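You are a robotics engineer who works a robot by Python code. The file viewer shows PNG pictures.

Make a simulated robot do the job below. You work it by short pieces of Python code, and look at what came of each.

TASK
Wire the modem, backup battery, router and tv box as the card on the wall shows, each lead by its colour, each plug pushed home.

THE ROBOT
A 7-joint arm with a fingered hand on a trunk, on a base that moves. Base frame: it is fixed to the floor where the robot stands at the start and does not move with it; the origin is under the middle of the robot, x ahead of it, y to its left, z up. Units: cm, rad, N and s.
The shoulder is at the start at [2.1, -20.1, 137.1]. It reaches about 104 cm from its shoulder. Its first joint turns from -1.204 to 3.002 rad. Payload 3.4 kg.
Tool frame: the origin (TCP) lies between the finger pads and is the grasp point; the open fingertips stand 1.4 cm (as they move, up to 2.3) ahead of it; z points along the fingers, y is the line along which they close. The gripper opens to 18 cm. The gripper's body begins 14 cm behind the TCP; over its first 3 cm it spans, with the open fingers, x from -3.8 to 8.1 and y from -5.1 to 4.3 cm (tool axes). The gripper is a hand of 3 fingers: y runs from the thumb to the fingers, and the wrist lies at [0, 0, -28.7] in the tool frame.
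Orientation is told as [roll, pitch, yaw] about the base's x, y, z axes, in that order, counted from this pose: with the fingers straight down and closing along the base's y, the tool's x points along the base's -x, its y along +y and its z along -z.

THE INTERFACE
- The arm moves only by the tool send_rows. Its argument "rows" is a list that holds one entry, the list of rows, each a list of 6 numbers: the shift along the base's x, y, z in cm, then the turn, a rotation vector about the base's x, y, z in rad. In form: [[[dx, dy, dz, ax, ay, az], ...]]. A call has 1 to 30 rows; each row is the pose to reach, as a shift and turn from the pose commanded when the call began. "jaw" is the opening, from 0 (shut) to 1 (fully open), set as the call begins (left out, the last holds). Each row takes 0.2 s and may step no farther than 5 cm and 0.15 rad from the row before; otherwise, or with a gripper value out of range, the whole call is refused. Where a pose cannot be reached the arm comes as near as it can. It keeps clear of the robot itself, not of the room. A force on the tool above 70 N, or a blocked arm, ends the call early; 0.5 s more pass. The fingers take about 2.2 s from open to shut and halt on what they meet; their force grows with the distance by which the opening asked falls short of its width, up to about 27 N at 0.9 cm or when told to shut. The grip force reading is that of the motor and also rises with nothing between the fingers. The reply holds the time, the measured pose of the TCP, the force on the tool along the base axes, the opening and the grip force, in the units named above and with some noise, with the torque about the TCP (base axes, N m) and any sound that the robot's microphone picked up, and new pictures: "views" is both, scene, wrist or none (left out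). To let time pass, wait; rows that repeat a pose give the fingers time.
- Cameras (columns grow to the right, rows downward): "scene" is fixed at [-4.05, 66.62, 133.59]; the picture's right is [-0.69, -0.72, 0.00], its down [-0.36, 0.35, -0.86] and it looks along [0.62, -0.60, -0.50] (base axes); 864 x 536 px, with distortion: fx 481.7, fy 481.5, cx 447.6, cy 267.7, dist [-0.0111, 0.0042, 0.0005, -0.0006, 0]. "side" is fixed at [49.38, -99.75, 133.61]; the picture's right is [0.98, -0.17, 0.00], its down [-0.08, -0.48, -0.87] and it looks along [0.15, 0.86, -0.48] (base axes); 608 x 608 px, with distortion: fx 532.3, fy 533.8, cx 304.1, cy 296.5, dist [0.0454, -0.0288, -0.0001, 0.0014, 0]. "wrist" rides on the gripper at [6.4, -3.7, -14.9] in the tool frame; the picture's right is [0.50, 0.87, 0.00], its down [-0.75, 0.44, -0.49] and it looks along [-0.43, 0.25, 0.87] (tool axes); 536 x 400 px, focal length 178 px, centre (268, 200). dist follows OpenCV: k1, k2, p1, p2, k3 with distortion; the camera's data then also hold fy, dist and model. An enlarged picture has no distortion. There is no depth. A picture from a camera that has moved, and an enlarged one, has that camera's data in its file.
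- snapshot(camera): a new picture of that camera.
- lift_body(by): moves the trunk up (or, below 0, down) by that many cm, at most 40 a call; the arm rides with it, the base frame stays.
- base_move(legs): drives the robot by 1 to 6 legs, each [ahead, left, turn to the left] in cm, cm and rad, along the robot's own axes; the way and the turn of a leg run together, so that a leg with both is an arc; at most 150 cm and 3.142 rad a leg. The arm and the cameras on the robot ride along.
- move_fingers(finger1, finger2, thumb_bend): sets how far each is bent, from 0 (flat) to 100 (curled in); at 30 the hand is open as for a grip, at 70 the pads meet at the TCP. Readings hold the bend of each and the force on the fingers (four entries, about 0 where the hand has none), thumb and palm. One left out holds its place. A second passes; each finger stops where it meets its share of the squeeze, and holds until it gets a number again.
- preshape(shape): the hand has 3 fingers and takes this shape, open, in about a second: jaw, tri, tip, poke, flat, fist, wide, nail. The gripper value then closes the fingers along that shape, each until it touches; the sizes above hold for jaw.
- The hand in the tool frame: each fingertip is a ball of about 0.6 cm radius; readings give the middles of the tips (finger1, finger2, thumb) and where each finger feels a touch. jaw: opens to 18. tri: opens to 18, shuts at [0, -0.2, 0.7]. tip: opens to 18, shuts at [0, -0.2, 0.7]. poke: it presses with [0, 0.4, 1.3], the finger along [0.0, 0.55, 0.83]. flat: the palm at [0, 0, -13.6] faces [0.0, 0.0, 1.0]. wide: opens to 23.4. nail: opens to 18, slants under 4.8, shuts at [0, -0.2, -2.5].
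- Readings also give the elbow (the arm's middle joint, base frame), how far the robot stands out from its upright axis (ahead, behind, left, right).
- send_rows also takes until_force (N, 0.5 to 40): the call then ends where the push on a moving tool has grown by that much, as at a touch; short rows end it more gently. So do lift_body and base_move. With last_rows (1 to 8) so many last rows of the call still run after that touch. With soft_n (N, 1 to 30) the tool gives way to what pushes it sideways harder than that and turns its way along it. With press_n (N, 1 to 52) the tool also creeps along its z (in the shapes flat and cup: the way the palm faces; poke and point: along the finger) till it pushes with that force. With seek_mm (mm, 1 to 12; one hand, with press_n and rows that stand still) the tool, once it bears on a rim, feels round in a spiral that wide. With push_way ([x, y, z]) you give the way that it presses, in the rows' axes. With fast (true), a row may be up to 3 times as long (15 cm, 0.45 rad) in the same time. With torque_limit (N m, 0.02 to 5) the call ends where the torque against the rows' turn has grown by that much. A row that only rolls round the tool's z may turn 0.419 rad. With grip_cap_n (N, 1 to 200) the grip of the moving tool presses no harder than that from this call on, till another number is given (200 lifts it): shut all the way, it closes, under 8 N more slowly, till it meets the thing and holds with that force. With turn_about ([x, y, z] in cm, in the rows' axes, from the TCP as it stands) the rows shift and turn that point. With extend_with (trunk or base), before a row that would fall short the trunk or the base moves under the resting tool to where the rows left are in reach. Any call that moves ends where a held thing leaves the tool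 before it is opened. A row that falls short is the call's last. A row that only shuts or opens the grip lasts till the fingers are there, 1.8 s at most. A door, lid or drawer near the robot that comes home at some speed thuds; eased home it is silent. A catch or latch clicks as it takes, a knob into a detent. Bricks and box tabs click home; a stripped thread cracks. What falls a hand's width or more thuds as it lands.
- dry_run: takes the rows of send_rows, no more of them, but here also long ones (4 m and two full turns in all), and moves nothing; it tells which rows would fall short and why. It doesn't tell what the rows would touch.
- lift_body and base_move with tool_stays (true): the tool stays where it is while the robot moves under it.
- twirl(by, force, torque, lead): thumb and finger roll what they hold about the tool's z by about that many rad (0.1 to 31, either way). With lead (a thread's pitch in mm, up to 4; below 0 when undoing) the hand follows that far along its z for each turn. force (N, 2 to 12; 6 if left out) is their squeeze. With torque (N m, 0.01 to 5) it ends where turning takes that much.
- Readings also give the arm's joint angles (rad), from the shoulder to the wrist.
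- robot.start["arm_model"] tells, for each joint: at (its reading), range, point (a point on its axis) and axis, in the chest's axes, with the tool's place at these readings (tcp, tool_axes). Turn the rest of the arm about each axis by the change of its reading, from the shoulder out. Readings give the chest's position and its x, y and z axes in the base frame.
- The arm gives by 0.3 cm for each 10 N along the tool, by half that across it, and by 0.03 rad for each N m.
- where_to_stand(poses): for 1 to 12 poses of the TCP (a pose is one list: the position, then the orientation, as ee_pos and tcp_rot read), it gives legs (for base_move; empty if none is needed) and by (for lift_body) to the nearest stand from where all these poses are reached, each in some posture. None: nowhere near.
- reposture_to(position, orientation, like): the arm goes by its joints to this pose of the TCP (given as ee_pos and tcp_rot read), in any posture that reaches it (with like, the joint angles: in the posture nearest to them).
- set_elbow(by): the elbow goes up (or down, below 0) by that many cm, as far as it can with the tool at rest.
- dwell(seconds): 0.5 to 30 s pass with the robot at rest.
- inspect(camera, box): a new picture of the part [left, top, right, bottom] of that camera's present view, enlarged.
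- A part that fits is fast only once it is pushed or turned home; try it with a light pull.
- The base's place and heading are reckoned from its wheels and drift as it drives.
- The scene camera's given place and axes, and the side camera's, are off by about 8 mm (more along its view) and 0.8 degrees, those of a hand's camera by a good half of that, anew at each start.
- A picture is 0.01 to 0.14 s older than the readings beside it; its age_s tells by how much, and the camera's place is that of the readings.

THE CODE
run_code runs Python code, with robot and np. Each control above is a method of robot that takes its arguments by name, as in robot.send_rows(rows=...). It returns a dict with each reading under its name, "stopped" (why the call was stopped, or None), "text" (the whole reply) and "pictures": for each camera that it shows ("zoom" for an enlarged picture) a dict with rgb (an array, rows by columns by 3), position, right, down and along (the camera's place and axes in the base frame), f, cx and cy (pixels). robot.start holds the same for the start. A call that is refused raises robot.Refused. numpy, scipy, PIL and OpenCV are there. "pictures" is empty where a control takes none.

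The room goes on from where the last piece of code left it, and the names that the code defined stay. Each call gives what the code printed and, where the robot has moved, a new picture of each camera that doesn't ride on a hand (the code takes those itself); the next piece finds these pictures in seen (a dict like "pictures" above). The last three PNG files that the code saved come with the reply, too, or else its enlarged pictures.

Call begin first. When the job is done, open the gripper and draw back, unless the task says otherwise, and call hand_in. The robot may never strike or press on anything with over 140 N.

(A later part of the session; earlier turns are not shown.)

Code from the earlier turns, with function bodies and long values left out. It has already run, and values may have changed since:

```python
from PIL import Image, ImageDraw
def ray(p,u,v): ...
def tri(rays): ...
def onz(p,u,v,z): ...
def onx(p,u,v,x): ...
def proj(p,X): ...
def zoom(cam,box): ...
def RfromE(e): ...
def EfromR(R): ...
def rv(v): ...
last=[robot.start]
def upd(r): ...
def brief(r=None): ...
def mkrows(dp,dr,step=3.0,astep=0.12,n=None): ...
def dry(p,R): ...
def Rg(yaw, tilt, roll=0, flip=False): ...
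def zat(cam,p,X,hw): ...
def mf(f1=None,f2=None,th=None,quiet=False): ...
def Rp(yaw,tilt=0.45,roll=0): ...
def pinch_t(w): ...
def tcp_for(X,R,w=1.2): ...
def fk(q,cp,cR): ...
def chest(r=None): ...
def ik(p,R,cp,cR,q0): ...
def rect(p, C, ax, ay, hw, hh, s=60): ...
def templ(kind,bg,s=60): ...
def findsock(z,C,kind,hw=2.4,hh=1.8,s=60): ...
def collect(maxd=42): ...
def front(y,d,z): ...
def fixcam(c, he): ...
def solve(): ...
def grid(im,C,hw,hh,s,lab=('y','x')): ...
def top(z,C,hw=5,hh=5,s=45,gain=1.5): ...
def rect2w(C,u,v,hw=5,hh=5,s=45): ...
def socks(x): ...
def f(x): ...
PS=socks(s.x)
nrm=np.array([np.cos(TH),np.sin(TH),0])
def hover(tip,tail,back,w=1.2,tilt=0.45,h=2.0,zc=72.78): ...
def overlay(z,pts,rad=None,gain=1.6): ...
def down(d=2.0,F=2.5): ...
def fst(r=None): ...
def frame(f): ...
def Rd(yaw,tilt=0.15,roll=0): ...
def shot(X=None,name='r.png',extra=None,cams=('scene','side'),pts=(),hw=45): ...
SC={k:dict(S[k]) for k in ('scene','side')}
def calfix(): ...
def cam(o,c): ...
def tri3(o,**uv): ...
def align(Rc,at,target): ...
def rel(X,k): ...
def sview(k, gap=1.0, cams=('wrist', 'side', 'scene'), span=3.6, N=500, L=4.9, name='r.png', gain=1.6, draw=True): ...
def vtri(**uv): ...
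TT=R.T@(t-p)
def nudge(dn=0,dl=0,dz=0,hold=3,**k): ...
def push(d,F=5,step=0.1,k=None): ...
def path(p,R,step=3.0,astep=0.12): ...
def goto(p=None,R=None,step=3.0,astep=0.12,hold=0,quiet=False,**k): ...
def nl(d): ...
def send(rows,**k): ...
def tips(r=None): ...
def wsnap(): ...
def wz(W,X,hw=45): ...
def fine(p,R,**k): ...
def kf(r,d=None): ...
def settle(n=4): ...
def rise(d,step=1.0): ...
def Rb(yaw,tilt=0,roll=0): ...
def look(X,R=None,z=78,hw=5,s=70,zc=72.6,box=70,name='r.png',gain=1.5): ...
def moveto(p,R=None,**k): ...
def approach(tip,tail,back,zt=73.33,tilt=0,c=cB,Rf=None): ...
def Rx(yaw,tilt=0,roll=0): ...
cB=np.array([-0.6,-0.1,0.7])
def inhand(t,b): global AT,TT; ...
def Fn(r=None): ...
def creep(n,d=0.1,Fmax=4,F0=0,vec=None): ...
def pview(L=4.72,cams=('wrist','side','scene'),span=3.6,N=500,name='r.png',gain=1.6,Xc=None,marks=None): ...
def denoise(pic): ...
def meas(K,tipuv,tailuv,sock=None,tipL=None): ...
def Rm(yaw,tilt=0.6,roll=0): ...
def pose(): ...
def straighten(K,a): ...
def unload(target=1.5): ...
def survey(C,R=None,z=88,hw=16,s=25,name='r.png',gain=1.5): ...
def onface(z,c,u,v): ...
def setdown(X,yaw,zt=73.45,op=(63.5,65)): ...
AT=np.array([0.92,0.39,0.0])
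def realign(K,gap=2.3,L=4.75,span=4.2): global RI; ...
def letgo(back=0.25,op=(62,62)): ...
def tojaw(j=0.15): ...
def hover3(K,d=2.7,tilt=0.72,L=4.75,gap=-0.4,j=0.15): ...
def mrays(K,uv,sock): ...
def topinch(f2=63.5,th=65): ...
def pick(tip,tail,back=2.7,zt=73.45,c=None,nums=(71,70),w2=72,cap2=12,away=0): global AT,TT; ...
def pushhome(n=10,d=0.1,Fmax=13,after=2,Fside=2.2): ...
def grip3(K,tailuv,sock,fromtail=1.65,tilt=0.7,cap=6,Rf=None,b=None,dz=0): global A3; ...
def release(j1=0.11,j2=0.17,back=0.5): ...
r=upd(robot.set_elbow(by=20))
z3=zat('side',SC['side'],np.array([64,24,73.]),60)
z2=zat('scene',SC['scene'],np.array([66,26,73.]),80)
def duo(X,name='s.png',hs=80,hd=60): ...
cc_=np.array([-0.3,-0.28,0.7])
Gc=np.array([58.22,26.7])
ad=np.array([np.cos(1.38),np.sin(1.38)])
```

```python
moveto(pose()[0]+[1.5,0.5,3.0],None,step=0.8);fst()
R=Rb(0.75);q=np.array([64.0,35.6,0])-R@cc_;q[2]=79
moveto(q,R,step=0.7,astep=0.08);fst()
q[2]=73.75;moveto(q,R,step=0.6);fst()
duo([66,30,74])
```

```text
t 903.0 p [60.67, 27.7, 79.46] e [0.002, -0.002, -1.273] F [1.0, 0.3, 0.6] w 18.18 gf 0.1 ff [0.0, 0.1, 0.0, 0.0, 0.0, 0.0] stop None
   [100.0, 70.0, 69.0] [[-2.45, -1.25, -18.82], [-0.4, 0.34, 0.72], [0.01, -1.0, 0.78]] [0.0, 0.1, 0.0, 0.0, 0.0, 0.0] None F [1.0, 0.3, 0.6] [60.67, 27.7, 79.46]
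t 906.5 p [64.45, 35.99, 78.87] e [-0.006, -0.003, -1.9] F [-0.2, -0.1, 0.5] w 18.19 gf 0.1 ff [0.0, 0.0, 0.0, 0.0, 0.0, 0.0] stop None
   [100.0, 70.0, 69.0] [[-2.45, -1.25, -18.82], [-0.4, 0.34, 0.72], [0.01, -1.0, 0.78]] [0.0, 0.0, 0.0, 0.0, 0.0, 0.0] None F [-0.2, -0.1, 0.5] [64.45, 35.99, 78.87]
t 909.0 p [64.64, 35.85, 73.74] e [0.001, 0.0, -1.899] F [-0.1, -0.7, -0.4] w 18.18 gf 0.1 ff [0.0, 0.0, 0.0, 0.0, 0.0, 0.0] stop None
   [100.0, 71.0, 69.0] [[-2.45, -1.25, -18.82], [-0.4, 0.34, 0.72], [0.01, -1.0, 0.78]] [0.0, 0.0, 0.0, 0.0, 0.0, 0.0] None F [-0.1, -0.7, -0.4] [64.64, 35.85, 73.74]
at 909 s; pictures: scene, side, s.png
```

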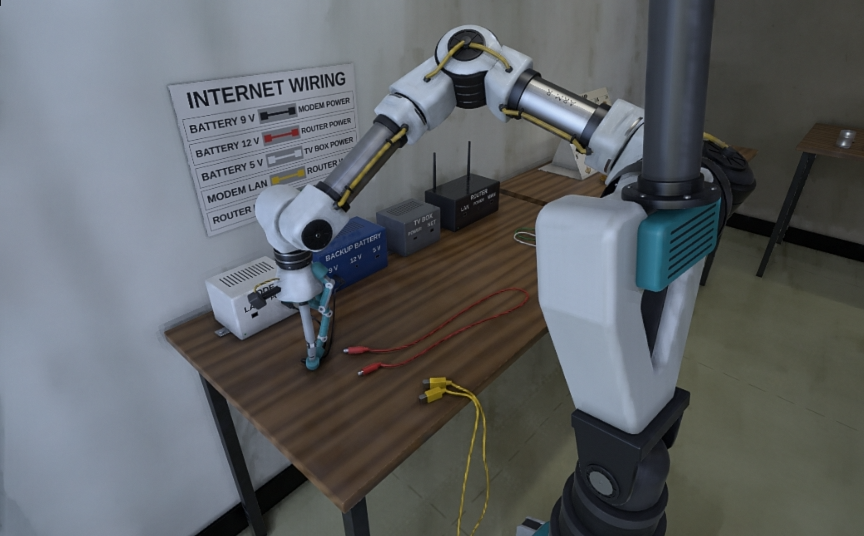

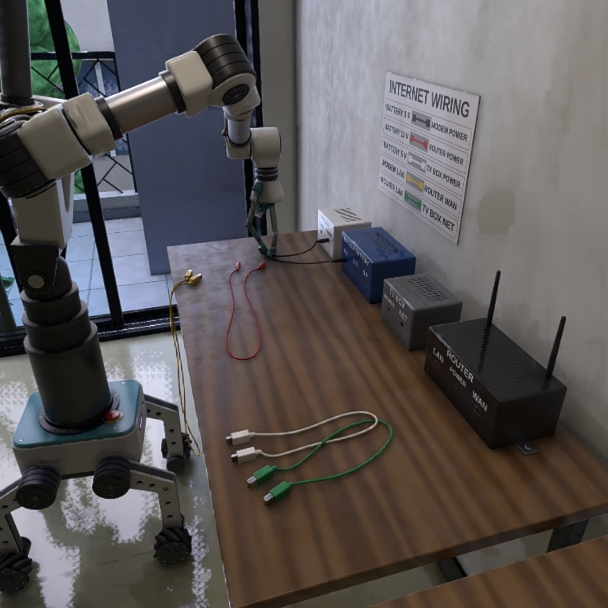

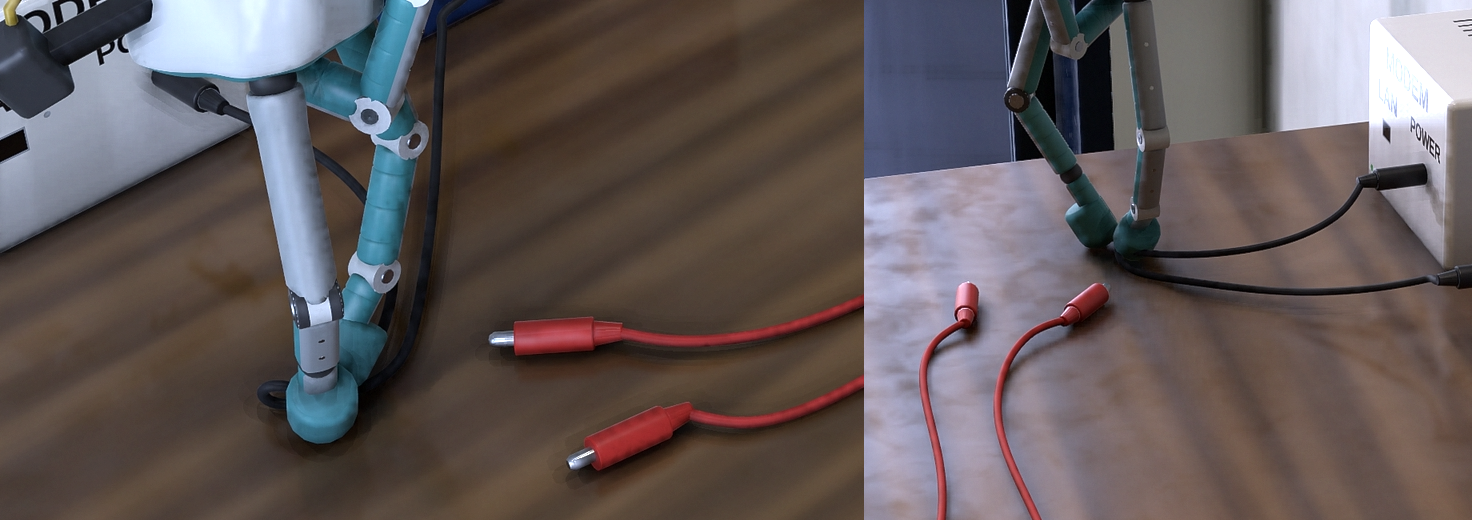

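```python
mf(None,66.5,66.5,quiet=True);fst()
rise(5,step=0.8)
mf(None,63.5,65,quiet=True)
duo([66,30,74])
zz,C,im=look([62.0,27.5],Rb(0.95),z=78)
```

```text
[100.0, 66.0, 67.0] [[-2.45, -1.25, -18.82], [-1.27, 0.65, 0.72], [0.02, -1.57, 0.79]] [0.0, 0.0, 0.0, 0.0, 0.1, 0.0] None F [0.2, 0.5, 0.0] [64.65, 35.85, 73.72]
t 917.7 p [64.58, 22.02, 78.11] e [0.003, 0.002, -1.702] F [1.4, -0.5, -0.2] w 18.2 gf 0.1 ff [0.0, 0.0, 0.1, 0.1, 0.0, 0.0] stop None
at 918 s; pictures: scene, side, s.png, r.png
```

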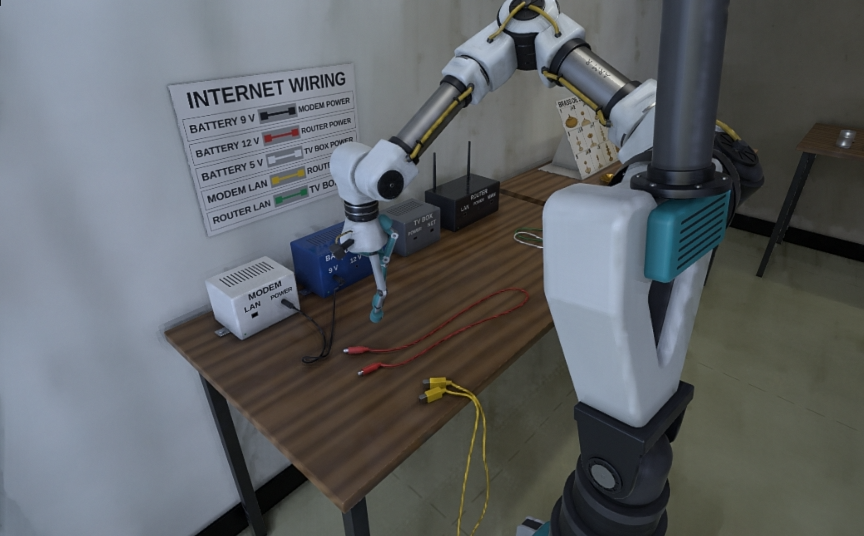

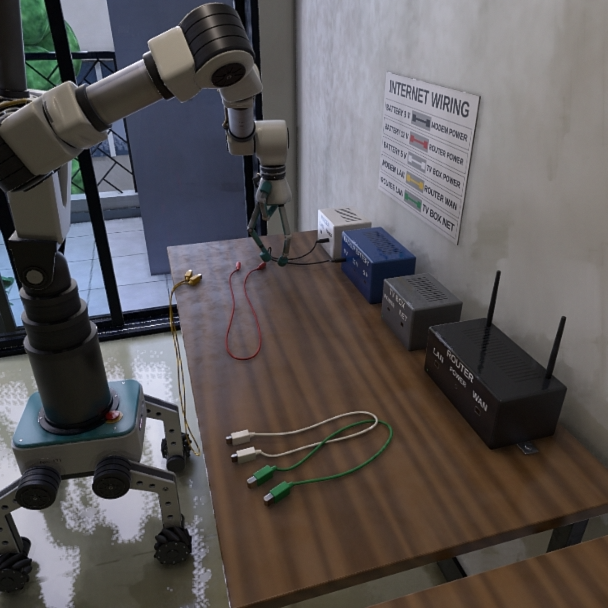

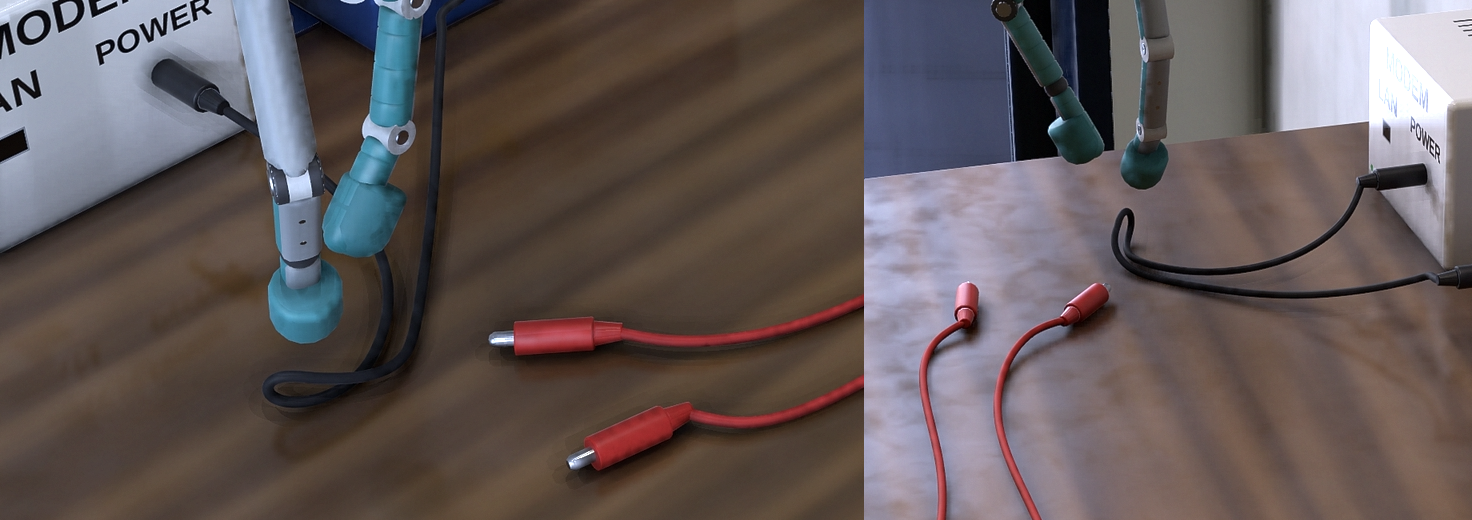

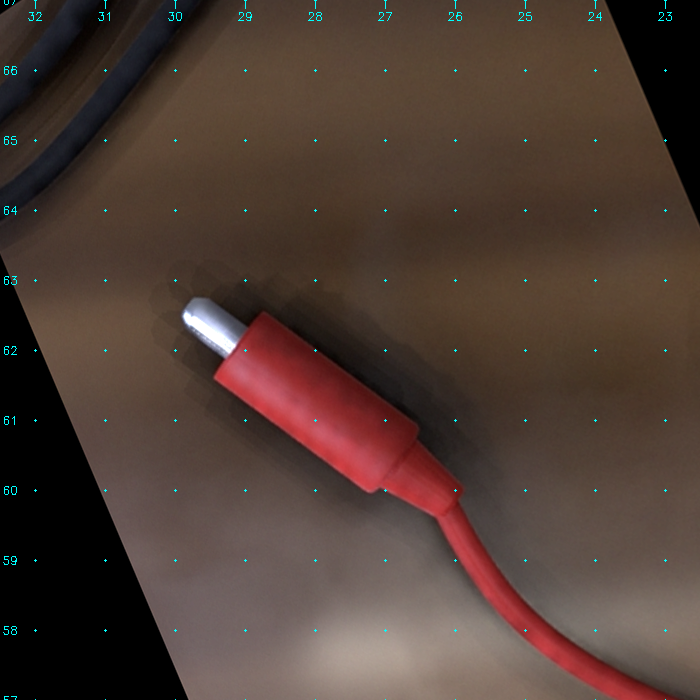

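```python
K='b12'
send([[0]*6],grip_cap_n=6)
pick([62.65,29.8],[59.8,26.05],back=2.7,zt=73.43)
moveto(pose()[0]+[0,0,4.0],None,step=0.8);fst()
RI=align(pose()[1],AT,nrm)
moveto(PS[K]-7*nrm-RI@TT+[0,0,1],RI,step=1.0,astep=0.08);fst()
moveto(PS[K]-2.6*nrm-RI@TT,RI,step=0.7,hold=1);settle(2);fst()
sview(K,2.6,L=4.75,span=4.4)
```

```text
t 922.7 p [61.43, 28.29, 73.41] e [-0.002, 0.004, -1.73] F [-0.3, -1.1, 0.7] w 18.2 gf 0.4 ff [0.0, 0.6, 0.1, 0.0, 0.2, 0.0] stop None
   [100.0, 63.0, 65.0] [[-2.45, -1.25, -18.82], [-1.91, 1.07, 0.68], [-0.06, -1.85, 0.85]] [0.0, 0.6, 0.1, 0.0, 0.2, 0.0] [None, [-1.87, 1.11, 1.45], None] F [-0.3, -1.1, 0.7] [61.43, 28.29, 73.41]
   [100.0, 65.0, 70.0] [[-2.45, -1.25, -18.82], [-1.66, 0.9, 0.83], [-0.05, -0.74, 0.78]] [0.0, 3.2, 0.1, 0.0, 1.2, 0.0] [None, [-1.48, 0.77, 1.34], [-0.33, -0.19, 0.92]] F [-0.6, 0.1, 2.3] [61.57, 28.37, 73.55]
   [100.0, 65.0, 69.0] [[-2.45, -1.25, -18.82], [-1.66, 0.9, 0.83], [-0.02, -0.84, 0.7]] [0.1, 2.9, 0.0, 0.0, 0.5, 0.1] [None, [-1.47, 0.85, 1.39], [-0.33, -0.36, 0.93]] F [-0.8, -0.4, 2.7] [61.59, 28.35, 73.55]
t 926.3 p [61.46, 28.26, 74.36] e [-0.002, 0.004, -1.73] F [0.3, -0.1, 0.0] w 18.09 gf 0.1 ff [0.0, 0.1, 0.0, 0.0, 0.1, 0.1] stop None
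   [100.0, 64.0, 70.0] [[-2.45, -1.25, -18.82], [-1.59, 0.9, 0.94], [0.02, -0.72, 0.71]] [0.0, 0.1, 0.0, 0.0, 0.1, 0.1] None F [0.3, -0.1, 0.0] [61.46, 28.26, 74.36]
   [100.0, 71.0, 70.0] [[-2.45, -1.25, -18.82], [-0.25, 0.21, 0.51], [0.01, -0.73, 0.67]] [0.0, 0.0, 0.0, 0.0, 0.0, 0.0] None F [-0.1, 0.1, 0.8] [61.46, 28.28, 74.38]
t 930.3 p [61.45, 28.23, 78.27] e [-0.002, 0.004, -1.73] F [0.6, -0.1, -0.8] w 18.16 gf 0.2 ff [0.0, 0.0, 0.0, 0.0, 0.2, 0.1] stop None
   [100.0, 71.0, 70.0] [[-2.45, -1.25, -18.82], [-0.25, 0.21, 0.51], [0.01, -0.73, 0.67]] [0.0, 0.0, 0.0, 0.0, 0.2, 0.1] None F [0.6, -0.1, -0.8] [61.45, 28.23, 78.27]
t 935.5 p [73.76, 12.31, 78.71] e [-0.002, -0.002, -2.562] F [0.4, -0.3, 0.0] w 18.16 gf 0.0 ff [0.0, 0.0, 0.1, 0.0, 0.0, 0.1] stop None
   [100.0, 71.0, 70.0] [[-2.45, -1.25, -18.82], [-0.25, 0.21, 0.51], [0.01, -0.73, 0.67]] [0.0, 0.0, 0.1, 0.0, 0.0, 0.1] None F [0.4, -0.3, 0.0] [73.76, 12.31, 78.71]
t 937.4 p [78.12, 13.05, 77.51] e [-0.005, 0.004, -2.561] F [-0.1, 0.1, 0.6] w 18.16 gf 0.0 ff [0.0, 0.0, 0.1, 0.0, 0.0, 0.1] stop None
   [100.0, 71.0, 70.0] [[-2.45, -1.25, -18.82], [-0.25, 0.21, 0.51], [0.01, -0.73, 0.67]] [0.1, 0.1, 0.0, 0.0, 0.0, 0.0] None F [-0.3, -1.1, -0.3] [78.1, 12.96, 77.56]
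wrist socket seen at [-0.    0.25  0.66] 0.21 False
side socket seen at [-0.   -0.05  0.01] 0.81 True
scene socket seen at [ 0.    0.02 -0.  ] 0.22 False
at 939 s; pictures: scene, side, r.png
```

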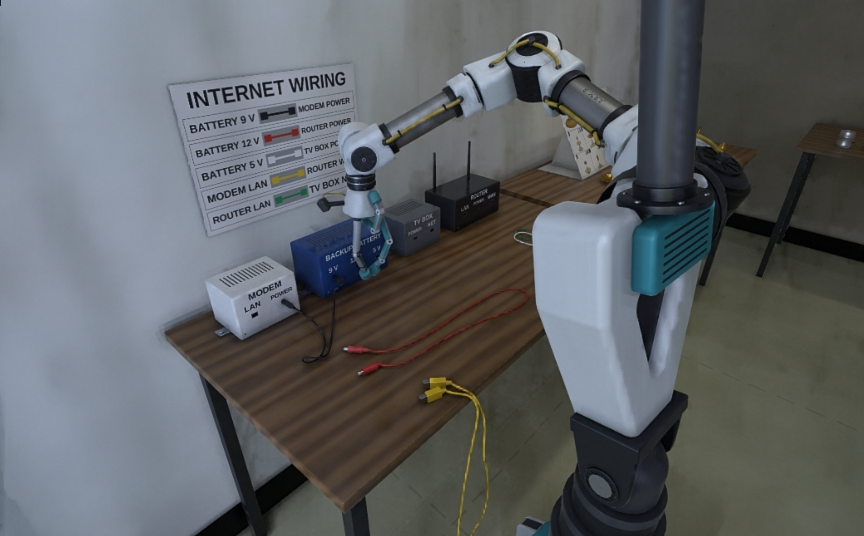

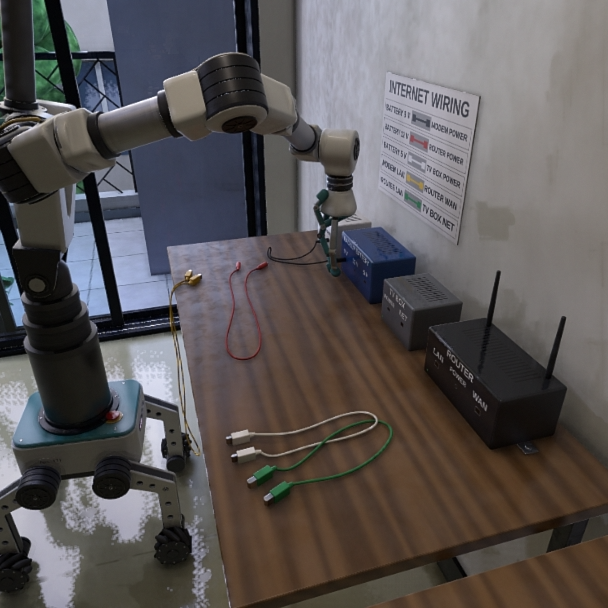

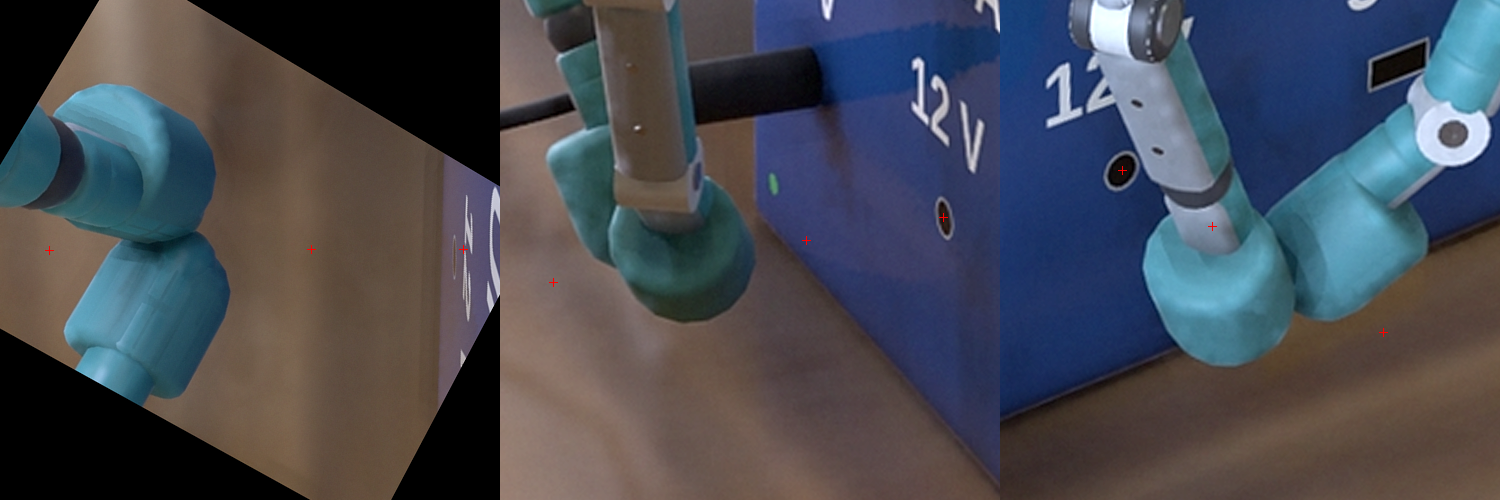

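```python
def feeltable(z0,lift=0.15,zmin=73.15,idx=(0,1,4)):
    # go down in 0.06 cm steps till a finger feels the table, then back off
    while pose()[0][2]>zmin:
        r=send([[0,0,-0.07,0,0,0]]*2);f=max(r['finger forces'][j] for j in idx)
        if f>0.3: break
    print('  table felt at',round(pose()[0][2],2),f,r.get('touch'))
    send([[0,0,lift+0.03*f,0,0,0]]*2)
def pick(tip,tail,back=2.7,zt=73.62,c=None,nums=(71,70),w2=72,cap2=12,away=0,lift=0.14,zmin=73.15):
    global TT,AT
    c=cB if c is None else c
    send([[0]*6],grip_cap_n=6)
    G,R,p=approach(tip,tail,back,zt=zt,c=c);fst()
    feeltable(zt,lift,zmin);fst()
    mf(None,*nums,quiet=True);fst();upd(robot.dwell(seconds=1));fst()
    moveto(pose()[0]+[0,0,1.0]-away*nrm,None,step=0.25);fst()
    assert last[0]['finger forces'][1]>0.8,'nothing held'
    if cap2: send([[0]*6]*2,grip_cap_n=cap2);mf(None,w2,None,quiet=True);upd(robot.dwell(seconds=1));fst()
    assert last[0]['finger forces'][1]>1.5,'lost'
    AT=np.array([0.89,0.45,0.0]);TT=c+back*AT+[0,0,0.22]
moveto(pose()[0]-5*nrm+[0,0,3],None)
mf(None,63.5,65,quiet=True)
zz,C,im=look([62.0,28],Rb(0.95),z=78);fst()
```

```text
t 940.4 p [73.44, 12.49, 80.73] e [-0.003, 0.005, -2.563] F [-0.1, -0.7, 0.0] w 18.16 gf 0.1 ff [0.0, 0.0, 0.1, 0.0, 0.1, 0.0] stop None
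t 946.7 p [64.42, 22.63, 77.96] e [0.002, 0.002, -1.702] F [0.1, -0.1, -0.4] w 18.17 gf 0.1 ff [0.0, 0.0, 0.0, 0.1, 0.0, 0.1] stop None
   [100.0, 63.0, 65.0] [[-2.45, -1.25, -18.82], [-1.84, 1.12, 0.69], [-0.01, -1.69, 0.78]] [0.0, 0.0, 0.0, 0.1, 0.0, 0.1] None F [0.1, -0.1, -0.4] [64.42, 22.63, 77.96]
at 947 s; pictures: scene, side, r.png
```

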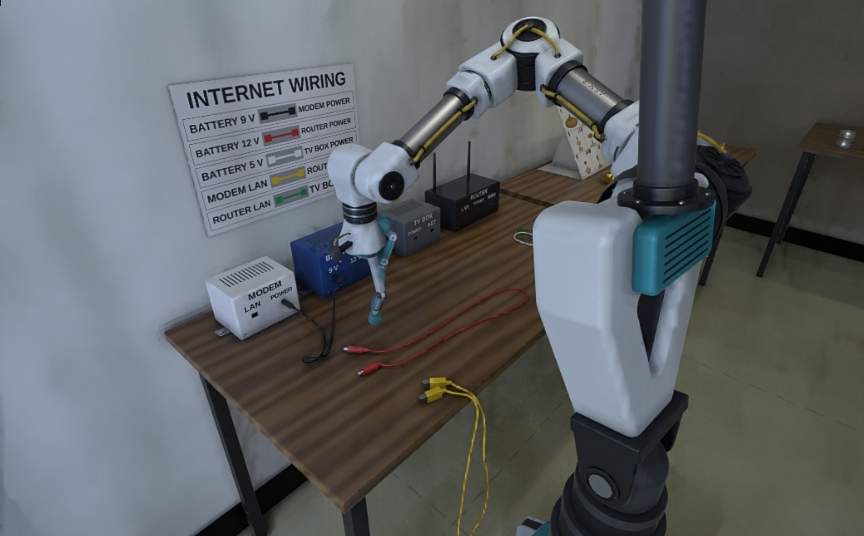

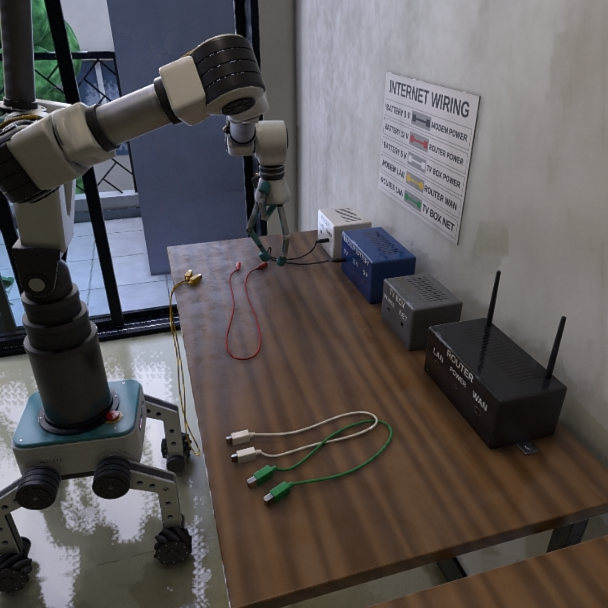

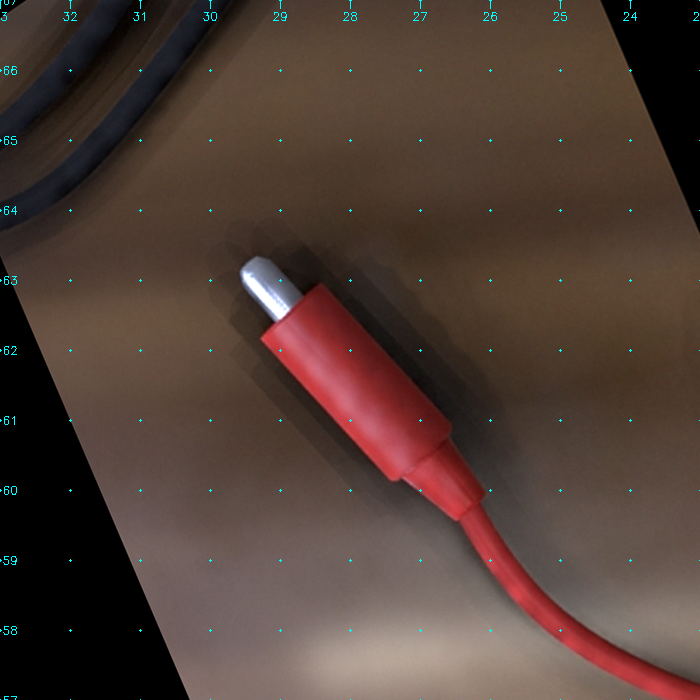

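```python
pick([63.25,29.47],[59.75,26.25],back=2.7,zt=73.68)
moveto(pose()[0]+[0,0,4.0],None,step=0.8);fst()
pview()
```

```text
t 951.6 p [61.77, 28.37, 73.7] e [0.002, -0.003, -1.902] F [0.2, 0.2, 0.3] w 18.17 gf 0.1 ff [0.0, 0.0, 0.1, 0.1, 0.1, 0.0] stop None
   [100.0, 63.0, 65.0] [[-2.45, -1.25, -18.82], [-1.84, 1.12, 0.69], [-0.01, -1.69, 0.78]] [0.0, 0.0, 0.1, 0.1, 0.1, 0.0] None F [0.2, 0.2, 0.3] [61.77, 28.37, 73.7]
  table felt at 73.42 0.6 [None, None, [-0.03, -1.94, 1.47]]
   [100.0, 63.0, 65.0] [[-2.45, -1.25, -18.82], [-1.84, 1.12, 0.69], [-0.03, -1.81, 0.79]] [0.0, 0.0, 0.1, 0.0, 0.0, 0.0] None F [-0.7, 0.8, -0.4] [61.9, 28.33, 73.55]
   [100.0, 66.0, 70.0] [[-2.45, -1.25, -18.82], [-1.24, 0.92, 0.93], [0.03, -0.76, 0.69]] [0.1, 3.5, 0.1, 0.0, 3.2, 0.1] [None, [-0.96, 0.48, 1.09], [-0.22, -0.37, 0.83]] F [-0.7, -0.5, 1.3] [61.87, 28.35, 73.59]
   [100.0, 66.0, 70.0] [[-2.45, -1.25, -18.82], [-1.24, 0.92, 0.93], [0.03, -0.76, 0.69]] [0.0, 4.3, 0.1, 0.0, 3.4, 0.1] [None, [-0.99, 0.59, 1.09], [-0.12, -0.29, 0.77]] F [-0.7, 0.1, 0.7] [61.87, 28.35, 73.59]
t 957.7 p [61.6, 28.25, 74.49] e [0.0, -0.001, -1.902] F [0.1, 0.5, -0.3] w 18.11 gf 3.0 ff [0.1, 3.2, 0.1, 0.1, 3.1, 0.0] stop None
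   [100.0, 66.0, 70.0] [[-2.45, -1.25, -18.82], [-1.31, 1.05, 0.81], [0.01, -0.61, 0.75]] [0.1, 3.2, 0.1, 0.1, 3.1, 0.0] [None, [-0.99, 0.62, 0.91], [-0.32, -0.35, 0.72]] F [0.1, 0.5, -0.3] [61.6, 28.25, 74.49]
   [100.0, 67.0, 70.0] [[-2.45, -1.25, -18.82], [-0.92, 0.89, 0.84], [-0.04, -0.76, 0.84]] [0.1, 5.0, 0.0, 0.1, 4.6, 0.0] [None, [-0.8, 0.56, 0.94], [-0.27, -0.39, 0.97]] F [0.5, -0.4, -0.7] [61.61, 28.28, 74.47]
t 962.1 p [61.68, 28.31, 78.7] e [0.002, -0.003, -1.902] F [-0.1, 0.4, -0.5] w 18.24 gf 4.2 ff [0.0, 4.9, 0.0, 0.0, 4.6, 0.1] stop None
   [100.0, 67.0, 70.0] [[-2.45, -1.25, -18.82], [-0.92, 0.89, 0.84], [-0.04, -0.76, 0.84]] [0.0, 4.9, 0.0, 0.0, 4.6, 0.1] [None, [-0.74, 0.49, 0.95], [-0.19, -0.45, 0.95]] F [-0.1, 0.4, -0.5] [61.68, 28.31, 78.7]
at 963 s; pictures: scene, side, r.png
```

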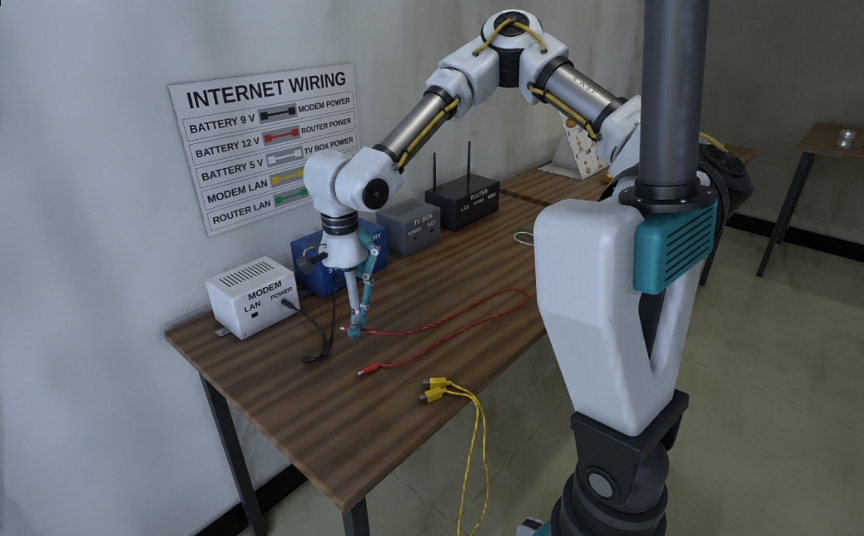

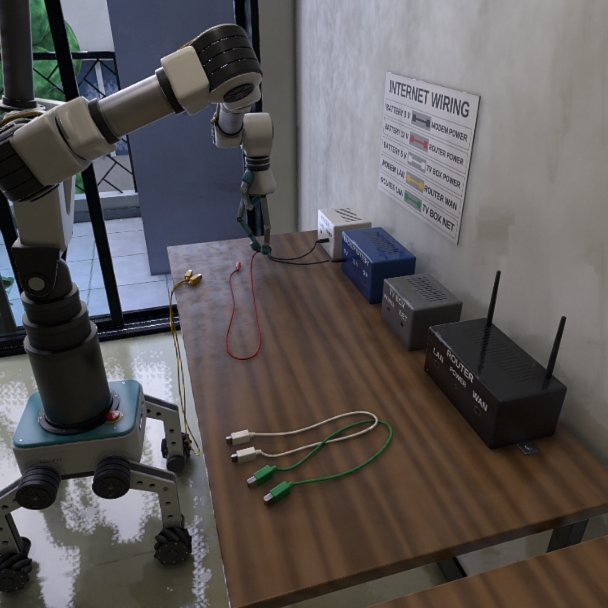

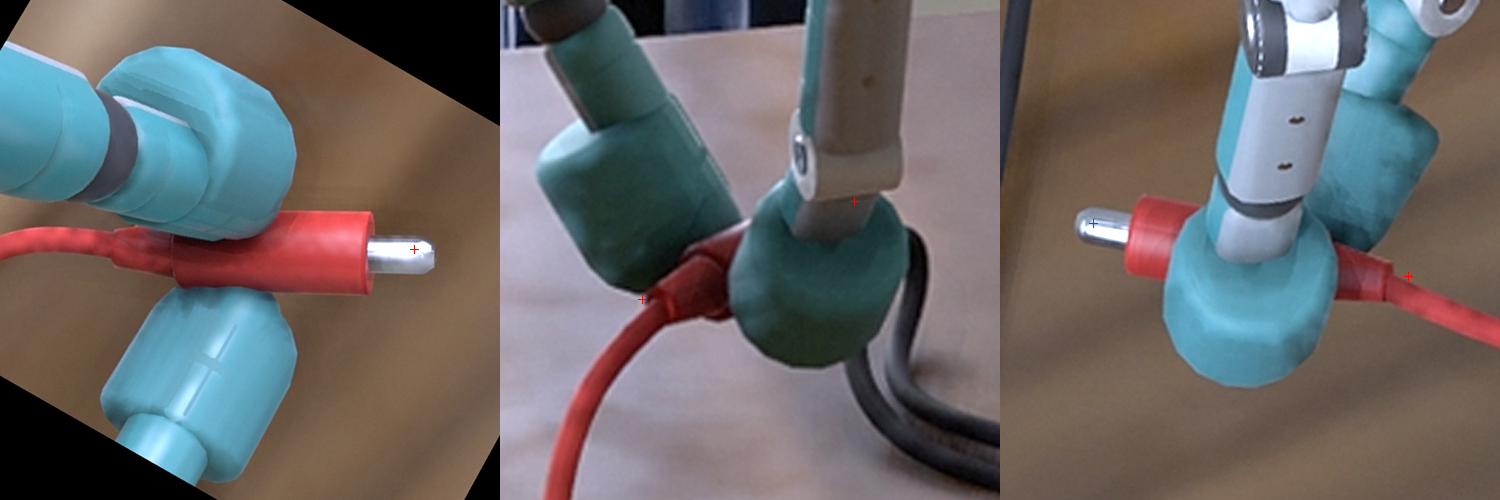

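```python
TT=TT+0.3*AT
RI=align(pose()[1],AT,nrm)
moveto(PS[K]-8*nrm-RI@TT+[0,0,1],RI,step=1.0,astep=0.08);fst()
moveto(PS[K]-2.4*nrm-RI@TT,RI,step=0.7,hold=1);settle(2);fst()
sview(K,2.4,L=4.75,span=4.4)
```

```text
t 967.0 p [72.37, 12.29, 78.59] e [0.002, 0.001, -2.564] F [-1.0, -0.2, -0.2] w 18.24 gf 4.7 ff [0.1, 4.8, 0.1, 0.1, 4.4, 0.0] stop None
   [100.0, 67.0, 70.0] [[-2.45, -1.25, -18.82], [-0.92, 0.89, 0.84], [-0.04, -0.76, 0.84]] [0.1, 4.8, 0.1, 0.1, 4.4, 0.0] [None, [-0.85, 0.51, 0.91], [-0.23, -0.37, 1.1]] F [-1.0, -0.2, -0.2] [72.37, 12.29, 78.59]
t 969.3 p [77.94, 12.9, 77.49] e [0.002, -0.001, -2.562] F [-0.7, 1.2, 0.8] w 18.24 gf 4.7 ff [0.0, 4.8, 0.0, 0.1, 4.4, 0.1] stop None
   [100.0, 67.0, 70.0] [[-2.45, -1.25, -18.82], [-0.92, 0.89, 0.84], [-0.04, -0.76, 0.84]] [0.0, 4.7, 0.0, 0.0, 4.3, 0.0] [None, [-0.83, 0.44, 0.95], [-0.2, -0.41, 1.09]] F [-0.2, 0.2, 1.0] [77.96, 13.21, 77.61]
wrist socket seen at [-0.    0.46  0.79] 0.22 False
side socket seen at [ 0.   -0.09  0.03] 0.78 True
scene socket seen at [ 0.    0.02 -0.  ] 0.26 False
at 971 s; pictures: scene, side, r.png
```

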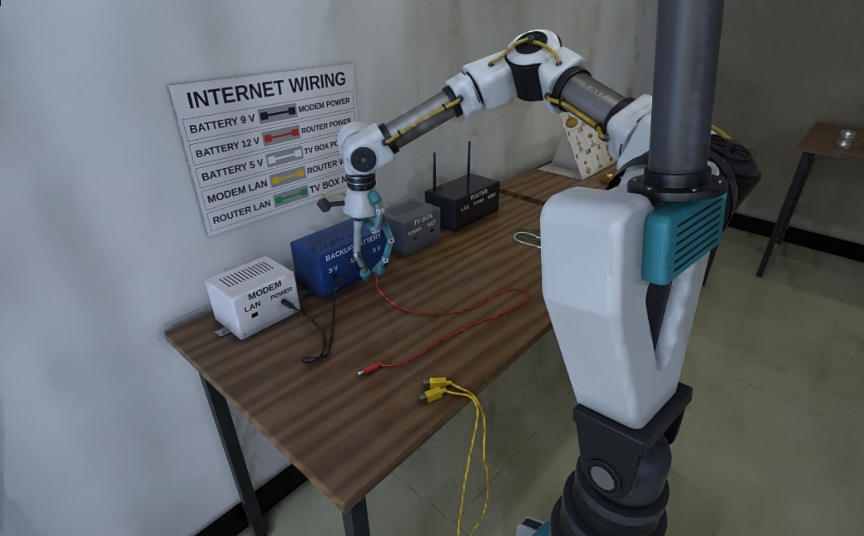

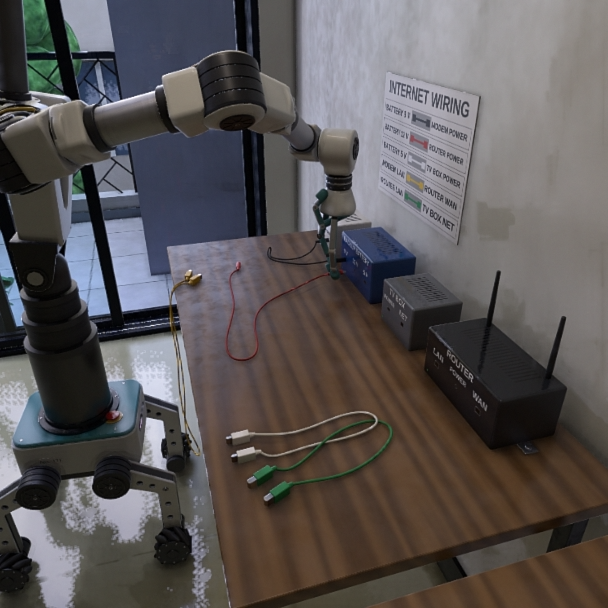

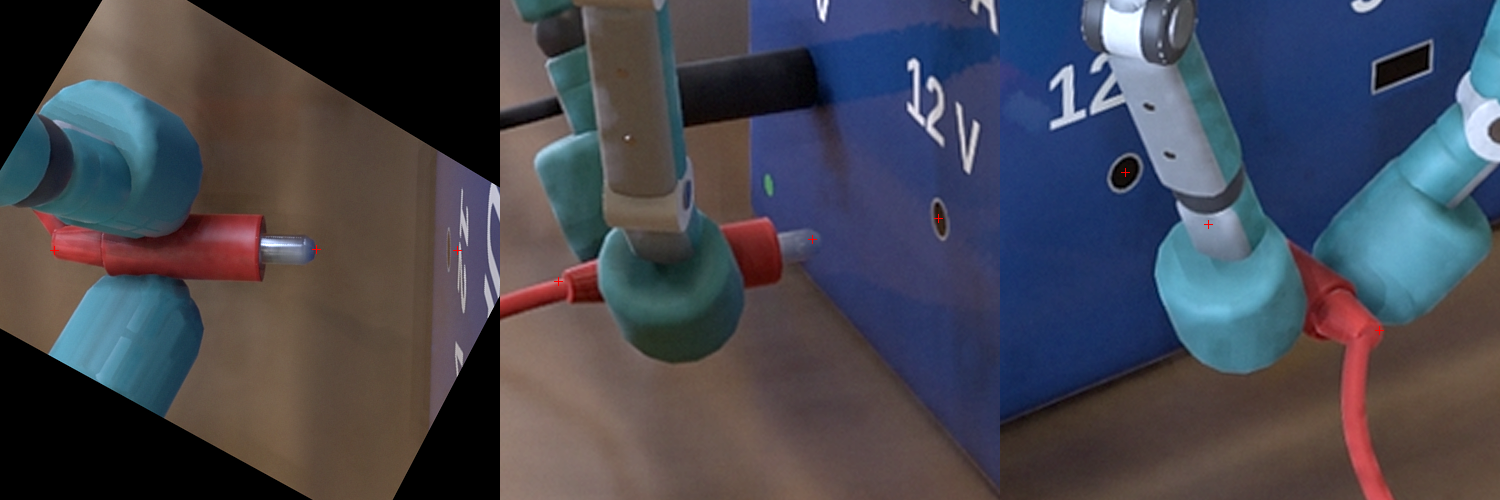

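```python
meas(K,dict(wrist=(316,250),side=(822,241)),dict(wrist=(54,243),side=(566,287),scene=(1368,331)),dict(side=(939,218)))
realign(K,gap=0.6,L=4.75,span=3.4);fst()
```

```text
tip [-2.34 -0.05 -0.03] [0.08, 0.08] tail [-7.05  0.09 -0.08] [0.1, 0.09, 0.08] yaw,pitch deg [-1.72  0.61]
tip [2.06 1.42 0.94] dir [ 0.88  0.48 -0.01] len 4.72
t 972.8 p [79.74, 13.14, 77.54] e [-0.001, -0.009, -2.535] F [0.6, -0.3, -0.9] w 18.24 gf 4.0 ff [0.0, 4.7, 0.0, 0.0, 4.2, 0.0] stop None
wrist socket seen at [0.   0.52 0.23] 0.06 False
side socket seen at [ 0.   -0.08  0.02] 0.77 True
scene socket seen at [ 0.   -0.32 -0.03] 0.16 False
   [100.0, 67.0, 70.0] [[-2.45, -1.25, -18.82], [-0.92, 0.89, 0.84], [-0.04, -0.76, 0.84]] [0.1, 4.7, 0.1, 0.0, 4.2, 0.1] [None, [-0.82, 0.53, 0.91], [-0.3, -0.4, 1.03]] F [0.3, 0.7, -0.4] [79.76, 13.14, 77.53]
at 973 s; pictures: scene, side, r.png
```

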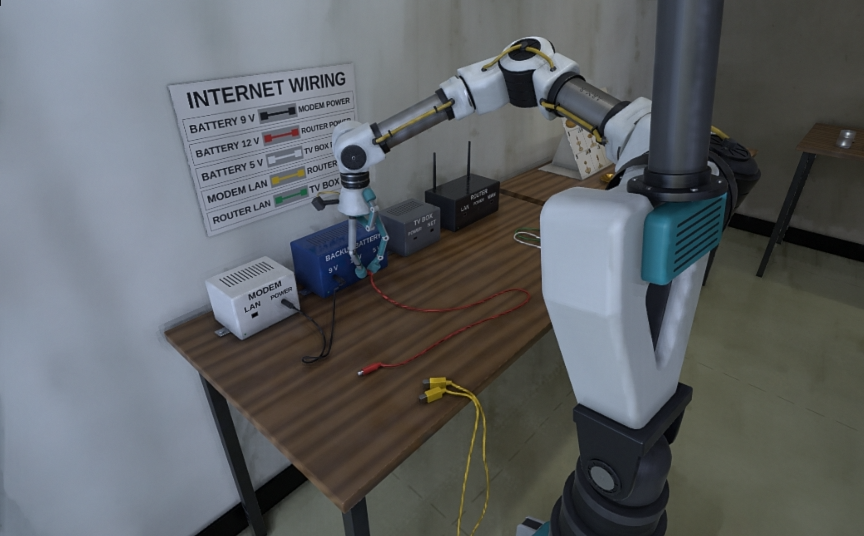

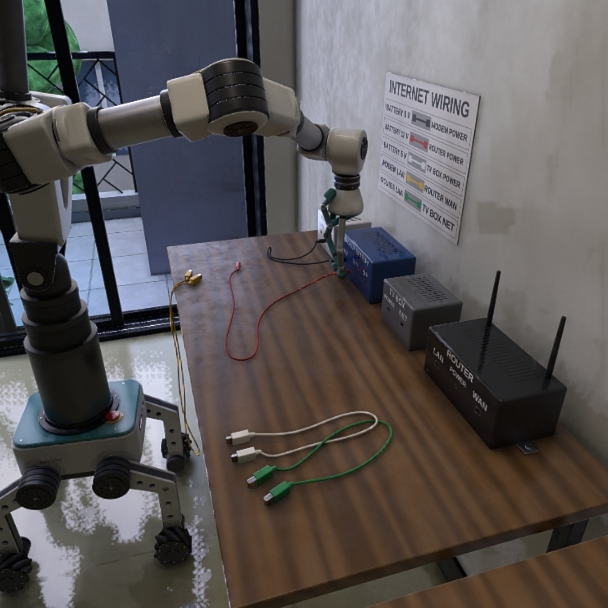

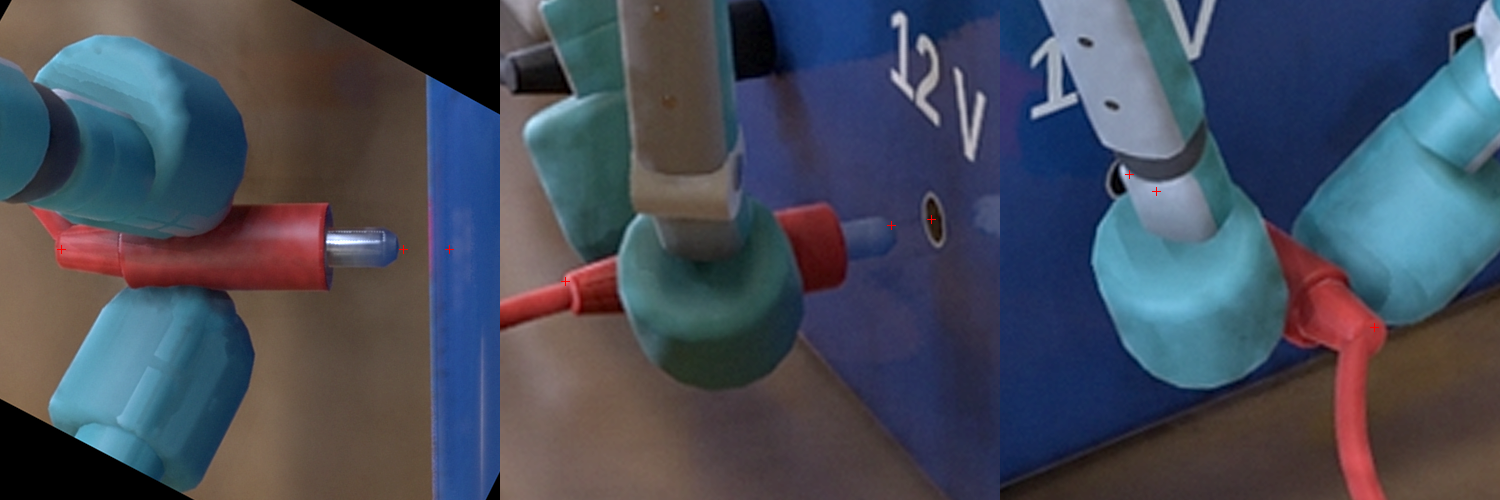

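```python
t,b=meas(K,dict(wrist=(398,248),side=(896,234)),dict(wrist=(57,246),side=(574,294),scene=(1366,334)),dict(side=(934,220),scene=(1122,177)))
d=rel(t,K);nudge(0.35,-d[1],-d[2])
r=creep(12,0.1,Fmax=4.3)
sview(K,-0.35,L=4.75,span=3.4)
```

```text
tip [-0.63 -0.04 -0.09] [0.05, 0.05] tail [-5.35 -0.03 -0.11] [0.1, 0.09, 0.04] yaw,pitch deg [-0.1   0.23]
tip [2.03 1.42 1.02] dir [ 0.88  0.48 -0.01] len 4.73
t 974.3 p [80.0, 13.1, 77.67] e [-0.001, -0.008, -2.535] F [-0.2, -0.4, -0.8] w 18.24 gf 4.7 ff [0.0, 4.7, 0.0, 0.1, 4.3, 0.0] stop None
0.1 F [ 0.15  0.05 -0.04] [[-0.92, 0.89, 0.84], [-0.01, -0.83, 0.83]] [0.0, 4.7, 4.3]  
0.2 F [ 0.09  0.16 -0.62] [[-0.92, 0.89, 0.84], [-0.01, -0.83, 0.83]] [0.1, 4.6, 4.3]  
0.3 F [-0.28  0.23 -0.44] [[-0.92, 0.89, 0.84], [0.01, -0.81, 0.86]] [0.0, 4.7, 4.4]  
0.4 F [-0.55  0.23 -0.53] [[-0.92, 0.89, 0.84], [0.01, -0.81, 0.86]] [0.0, 4.5, 4.3]  
0.5 F [-1.75  0.47 -0.35] [[-1.12, 0.82, 0.76], [0.01, -0.81, 0.86]] [0.0, 4.4, 4.5]  
0.6 F [-2.36  0.42 -0.28] [[-1.12, 0.82, 0.76], [0.01, -0.81, 0.86]] [0.0, 4.3, 4.4]  
0.7 F [-2.94  0.23 -0.07] [[-1.12, 0.82, 0.76], [0.01, -0.81, 0.86]] [0.0, 4.2, 4.5]  
0.8 F [-2.78  0.54 -0.31] [[-1.12, 0.82, 0.76], [-0.02, -0.92, 0.9]] [0.1, 4.1, 4.5]  
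0.9 F [-3.73  0.57  0.07] [[-1.05, 0.7, 0.86], [-0.02, -0.92, 0.9]] [0.1, 4.2, 4.6]  
1.0 F [-4.26  0.53  0.02] [[-1.2, 0.73, 0.8], [-0.02, -0.92, 0.9]] [0.1, 4.2, 4.7]  
1.1 F [-4.28  0.91  0.25] [[-1.13, 0.62, 0.8], [-0.02, -0.92, 0.9]] [0.1, 4.1, 4.6]  
wrist socket seen at [ 0.   -0.48  0.74] 0.05 False
side socket seen at [ 0.   -0.06  0.02] 0.28 False
scene socket seen at [0.   0.04 0.8 ] 0.15 False
at 983 s; pictures: scene, side, r.png
```

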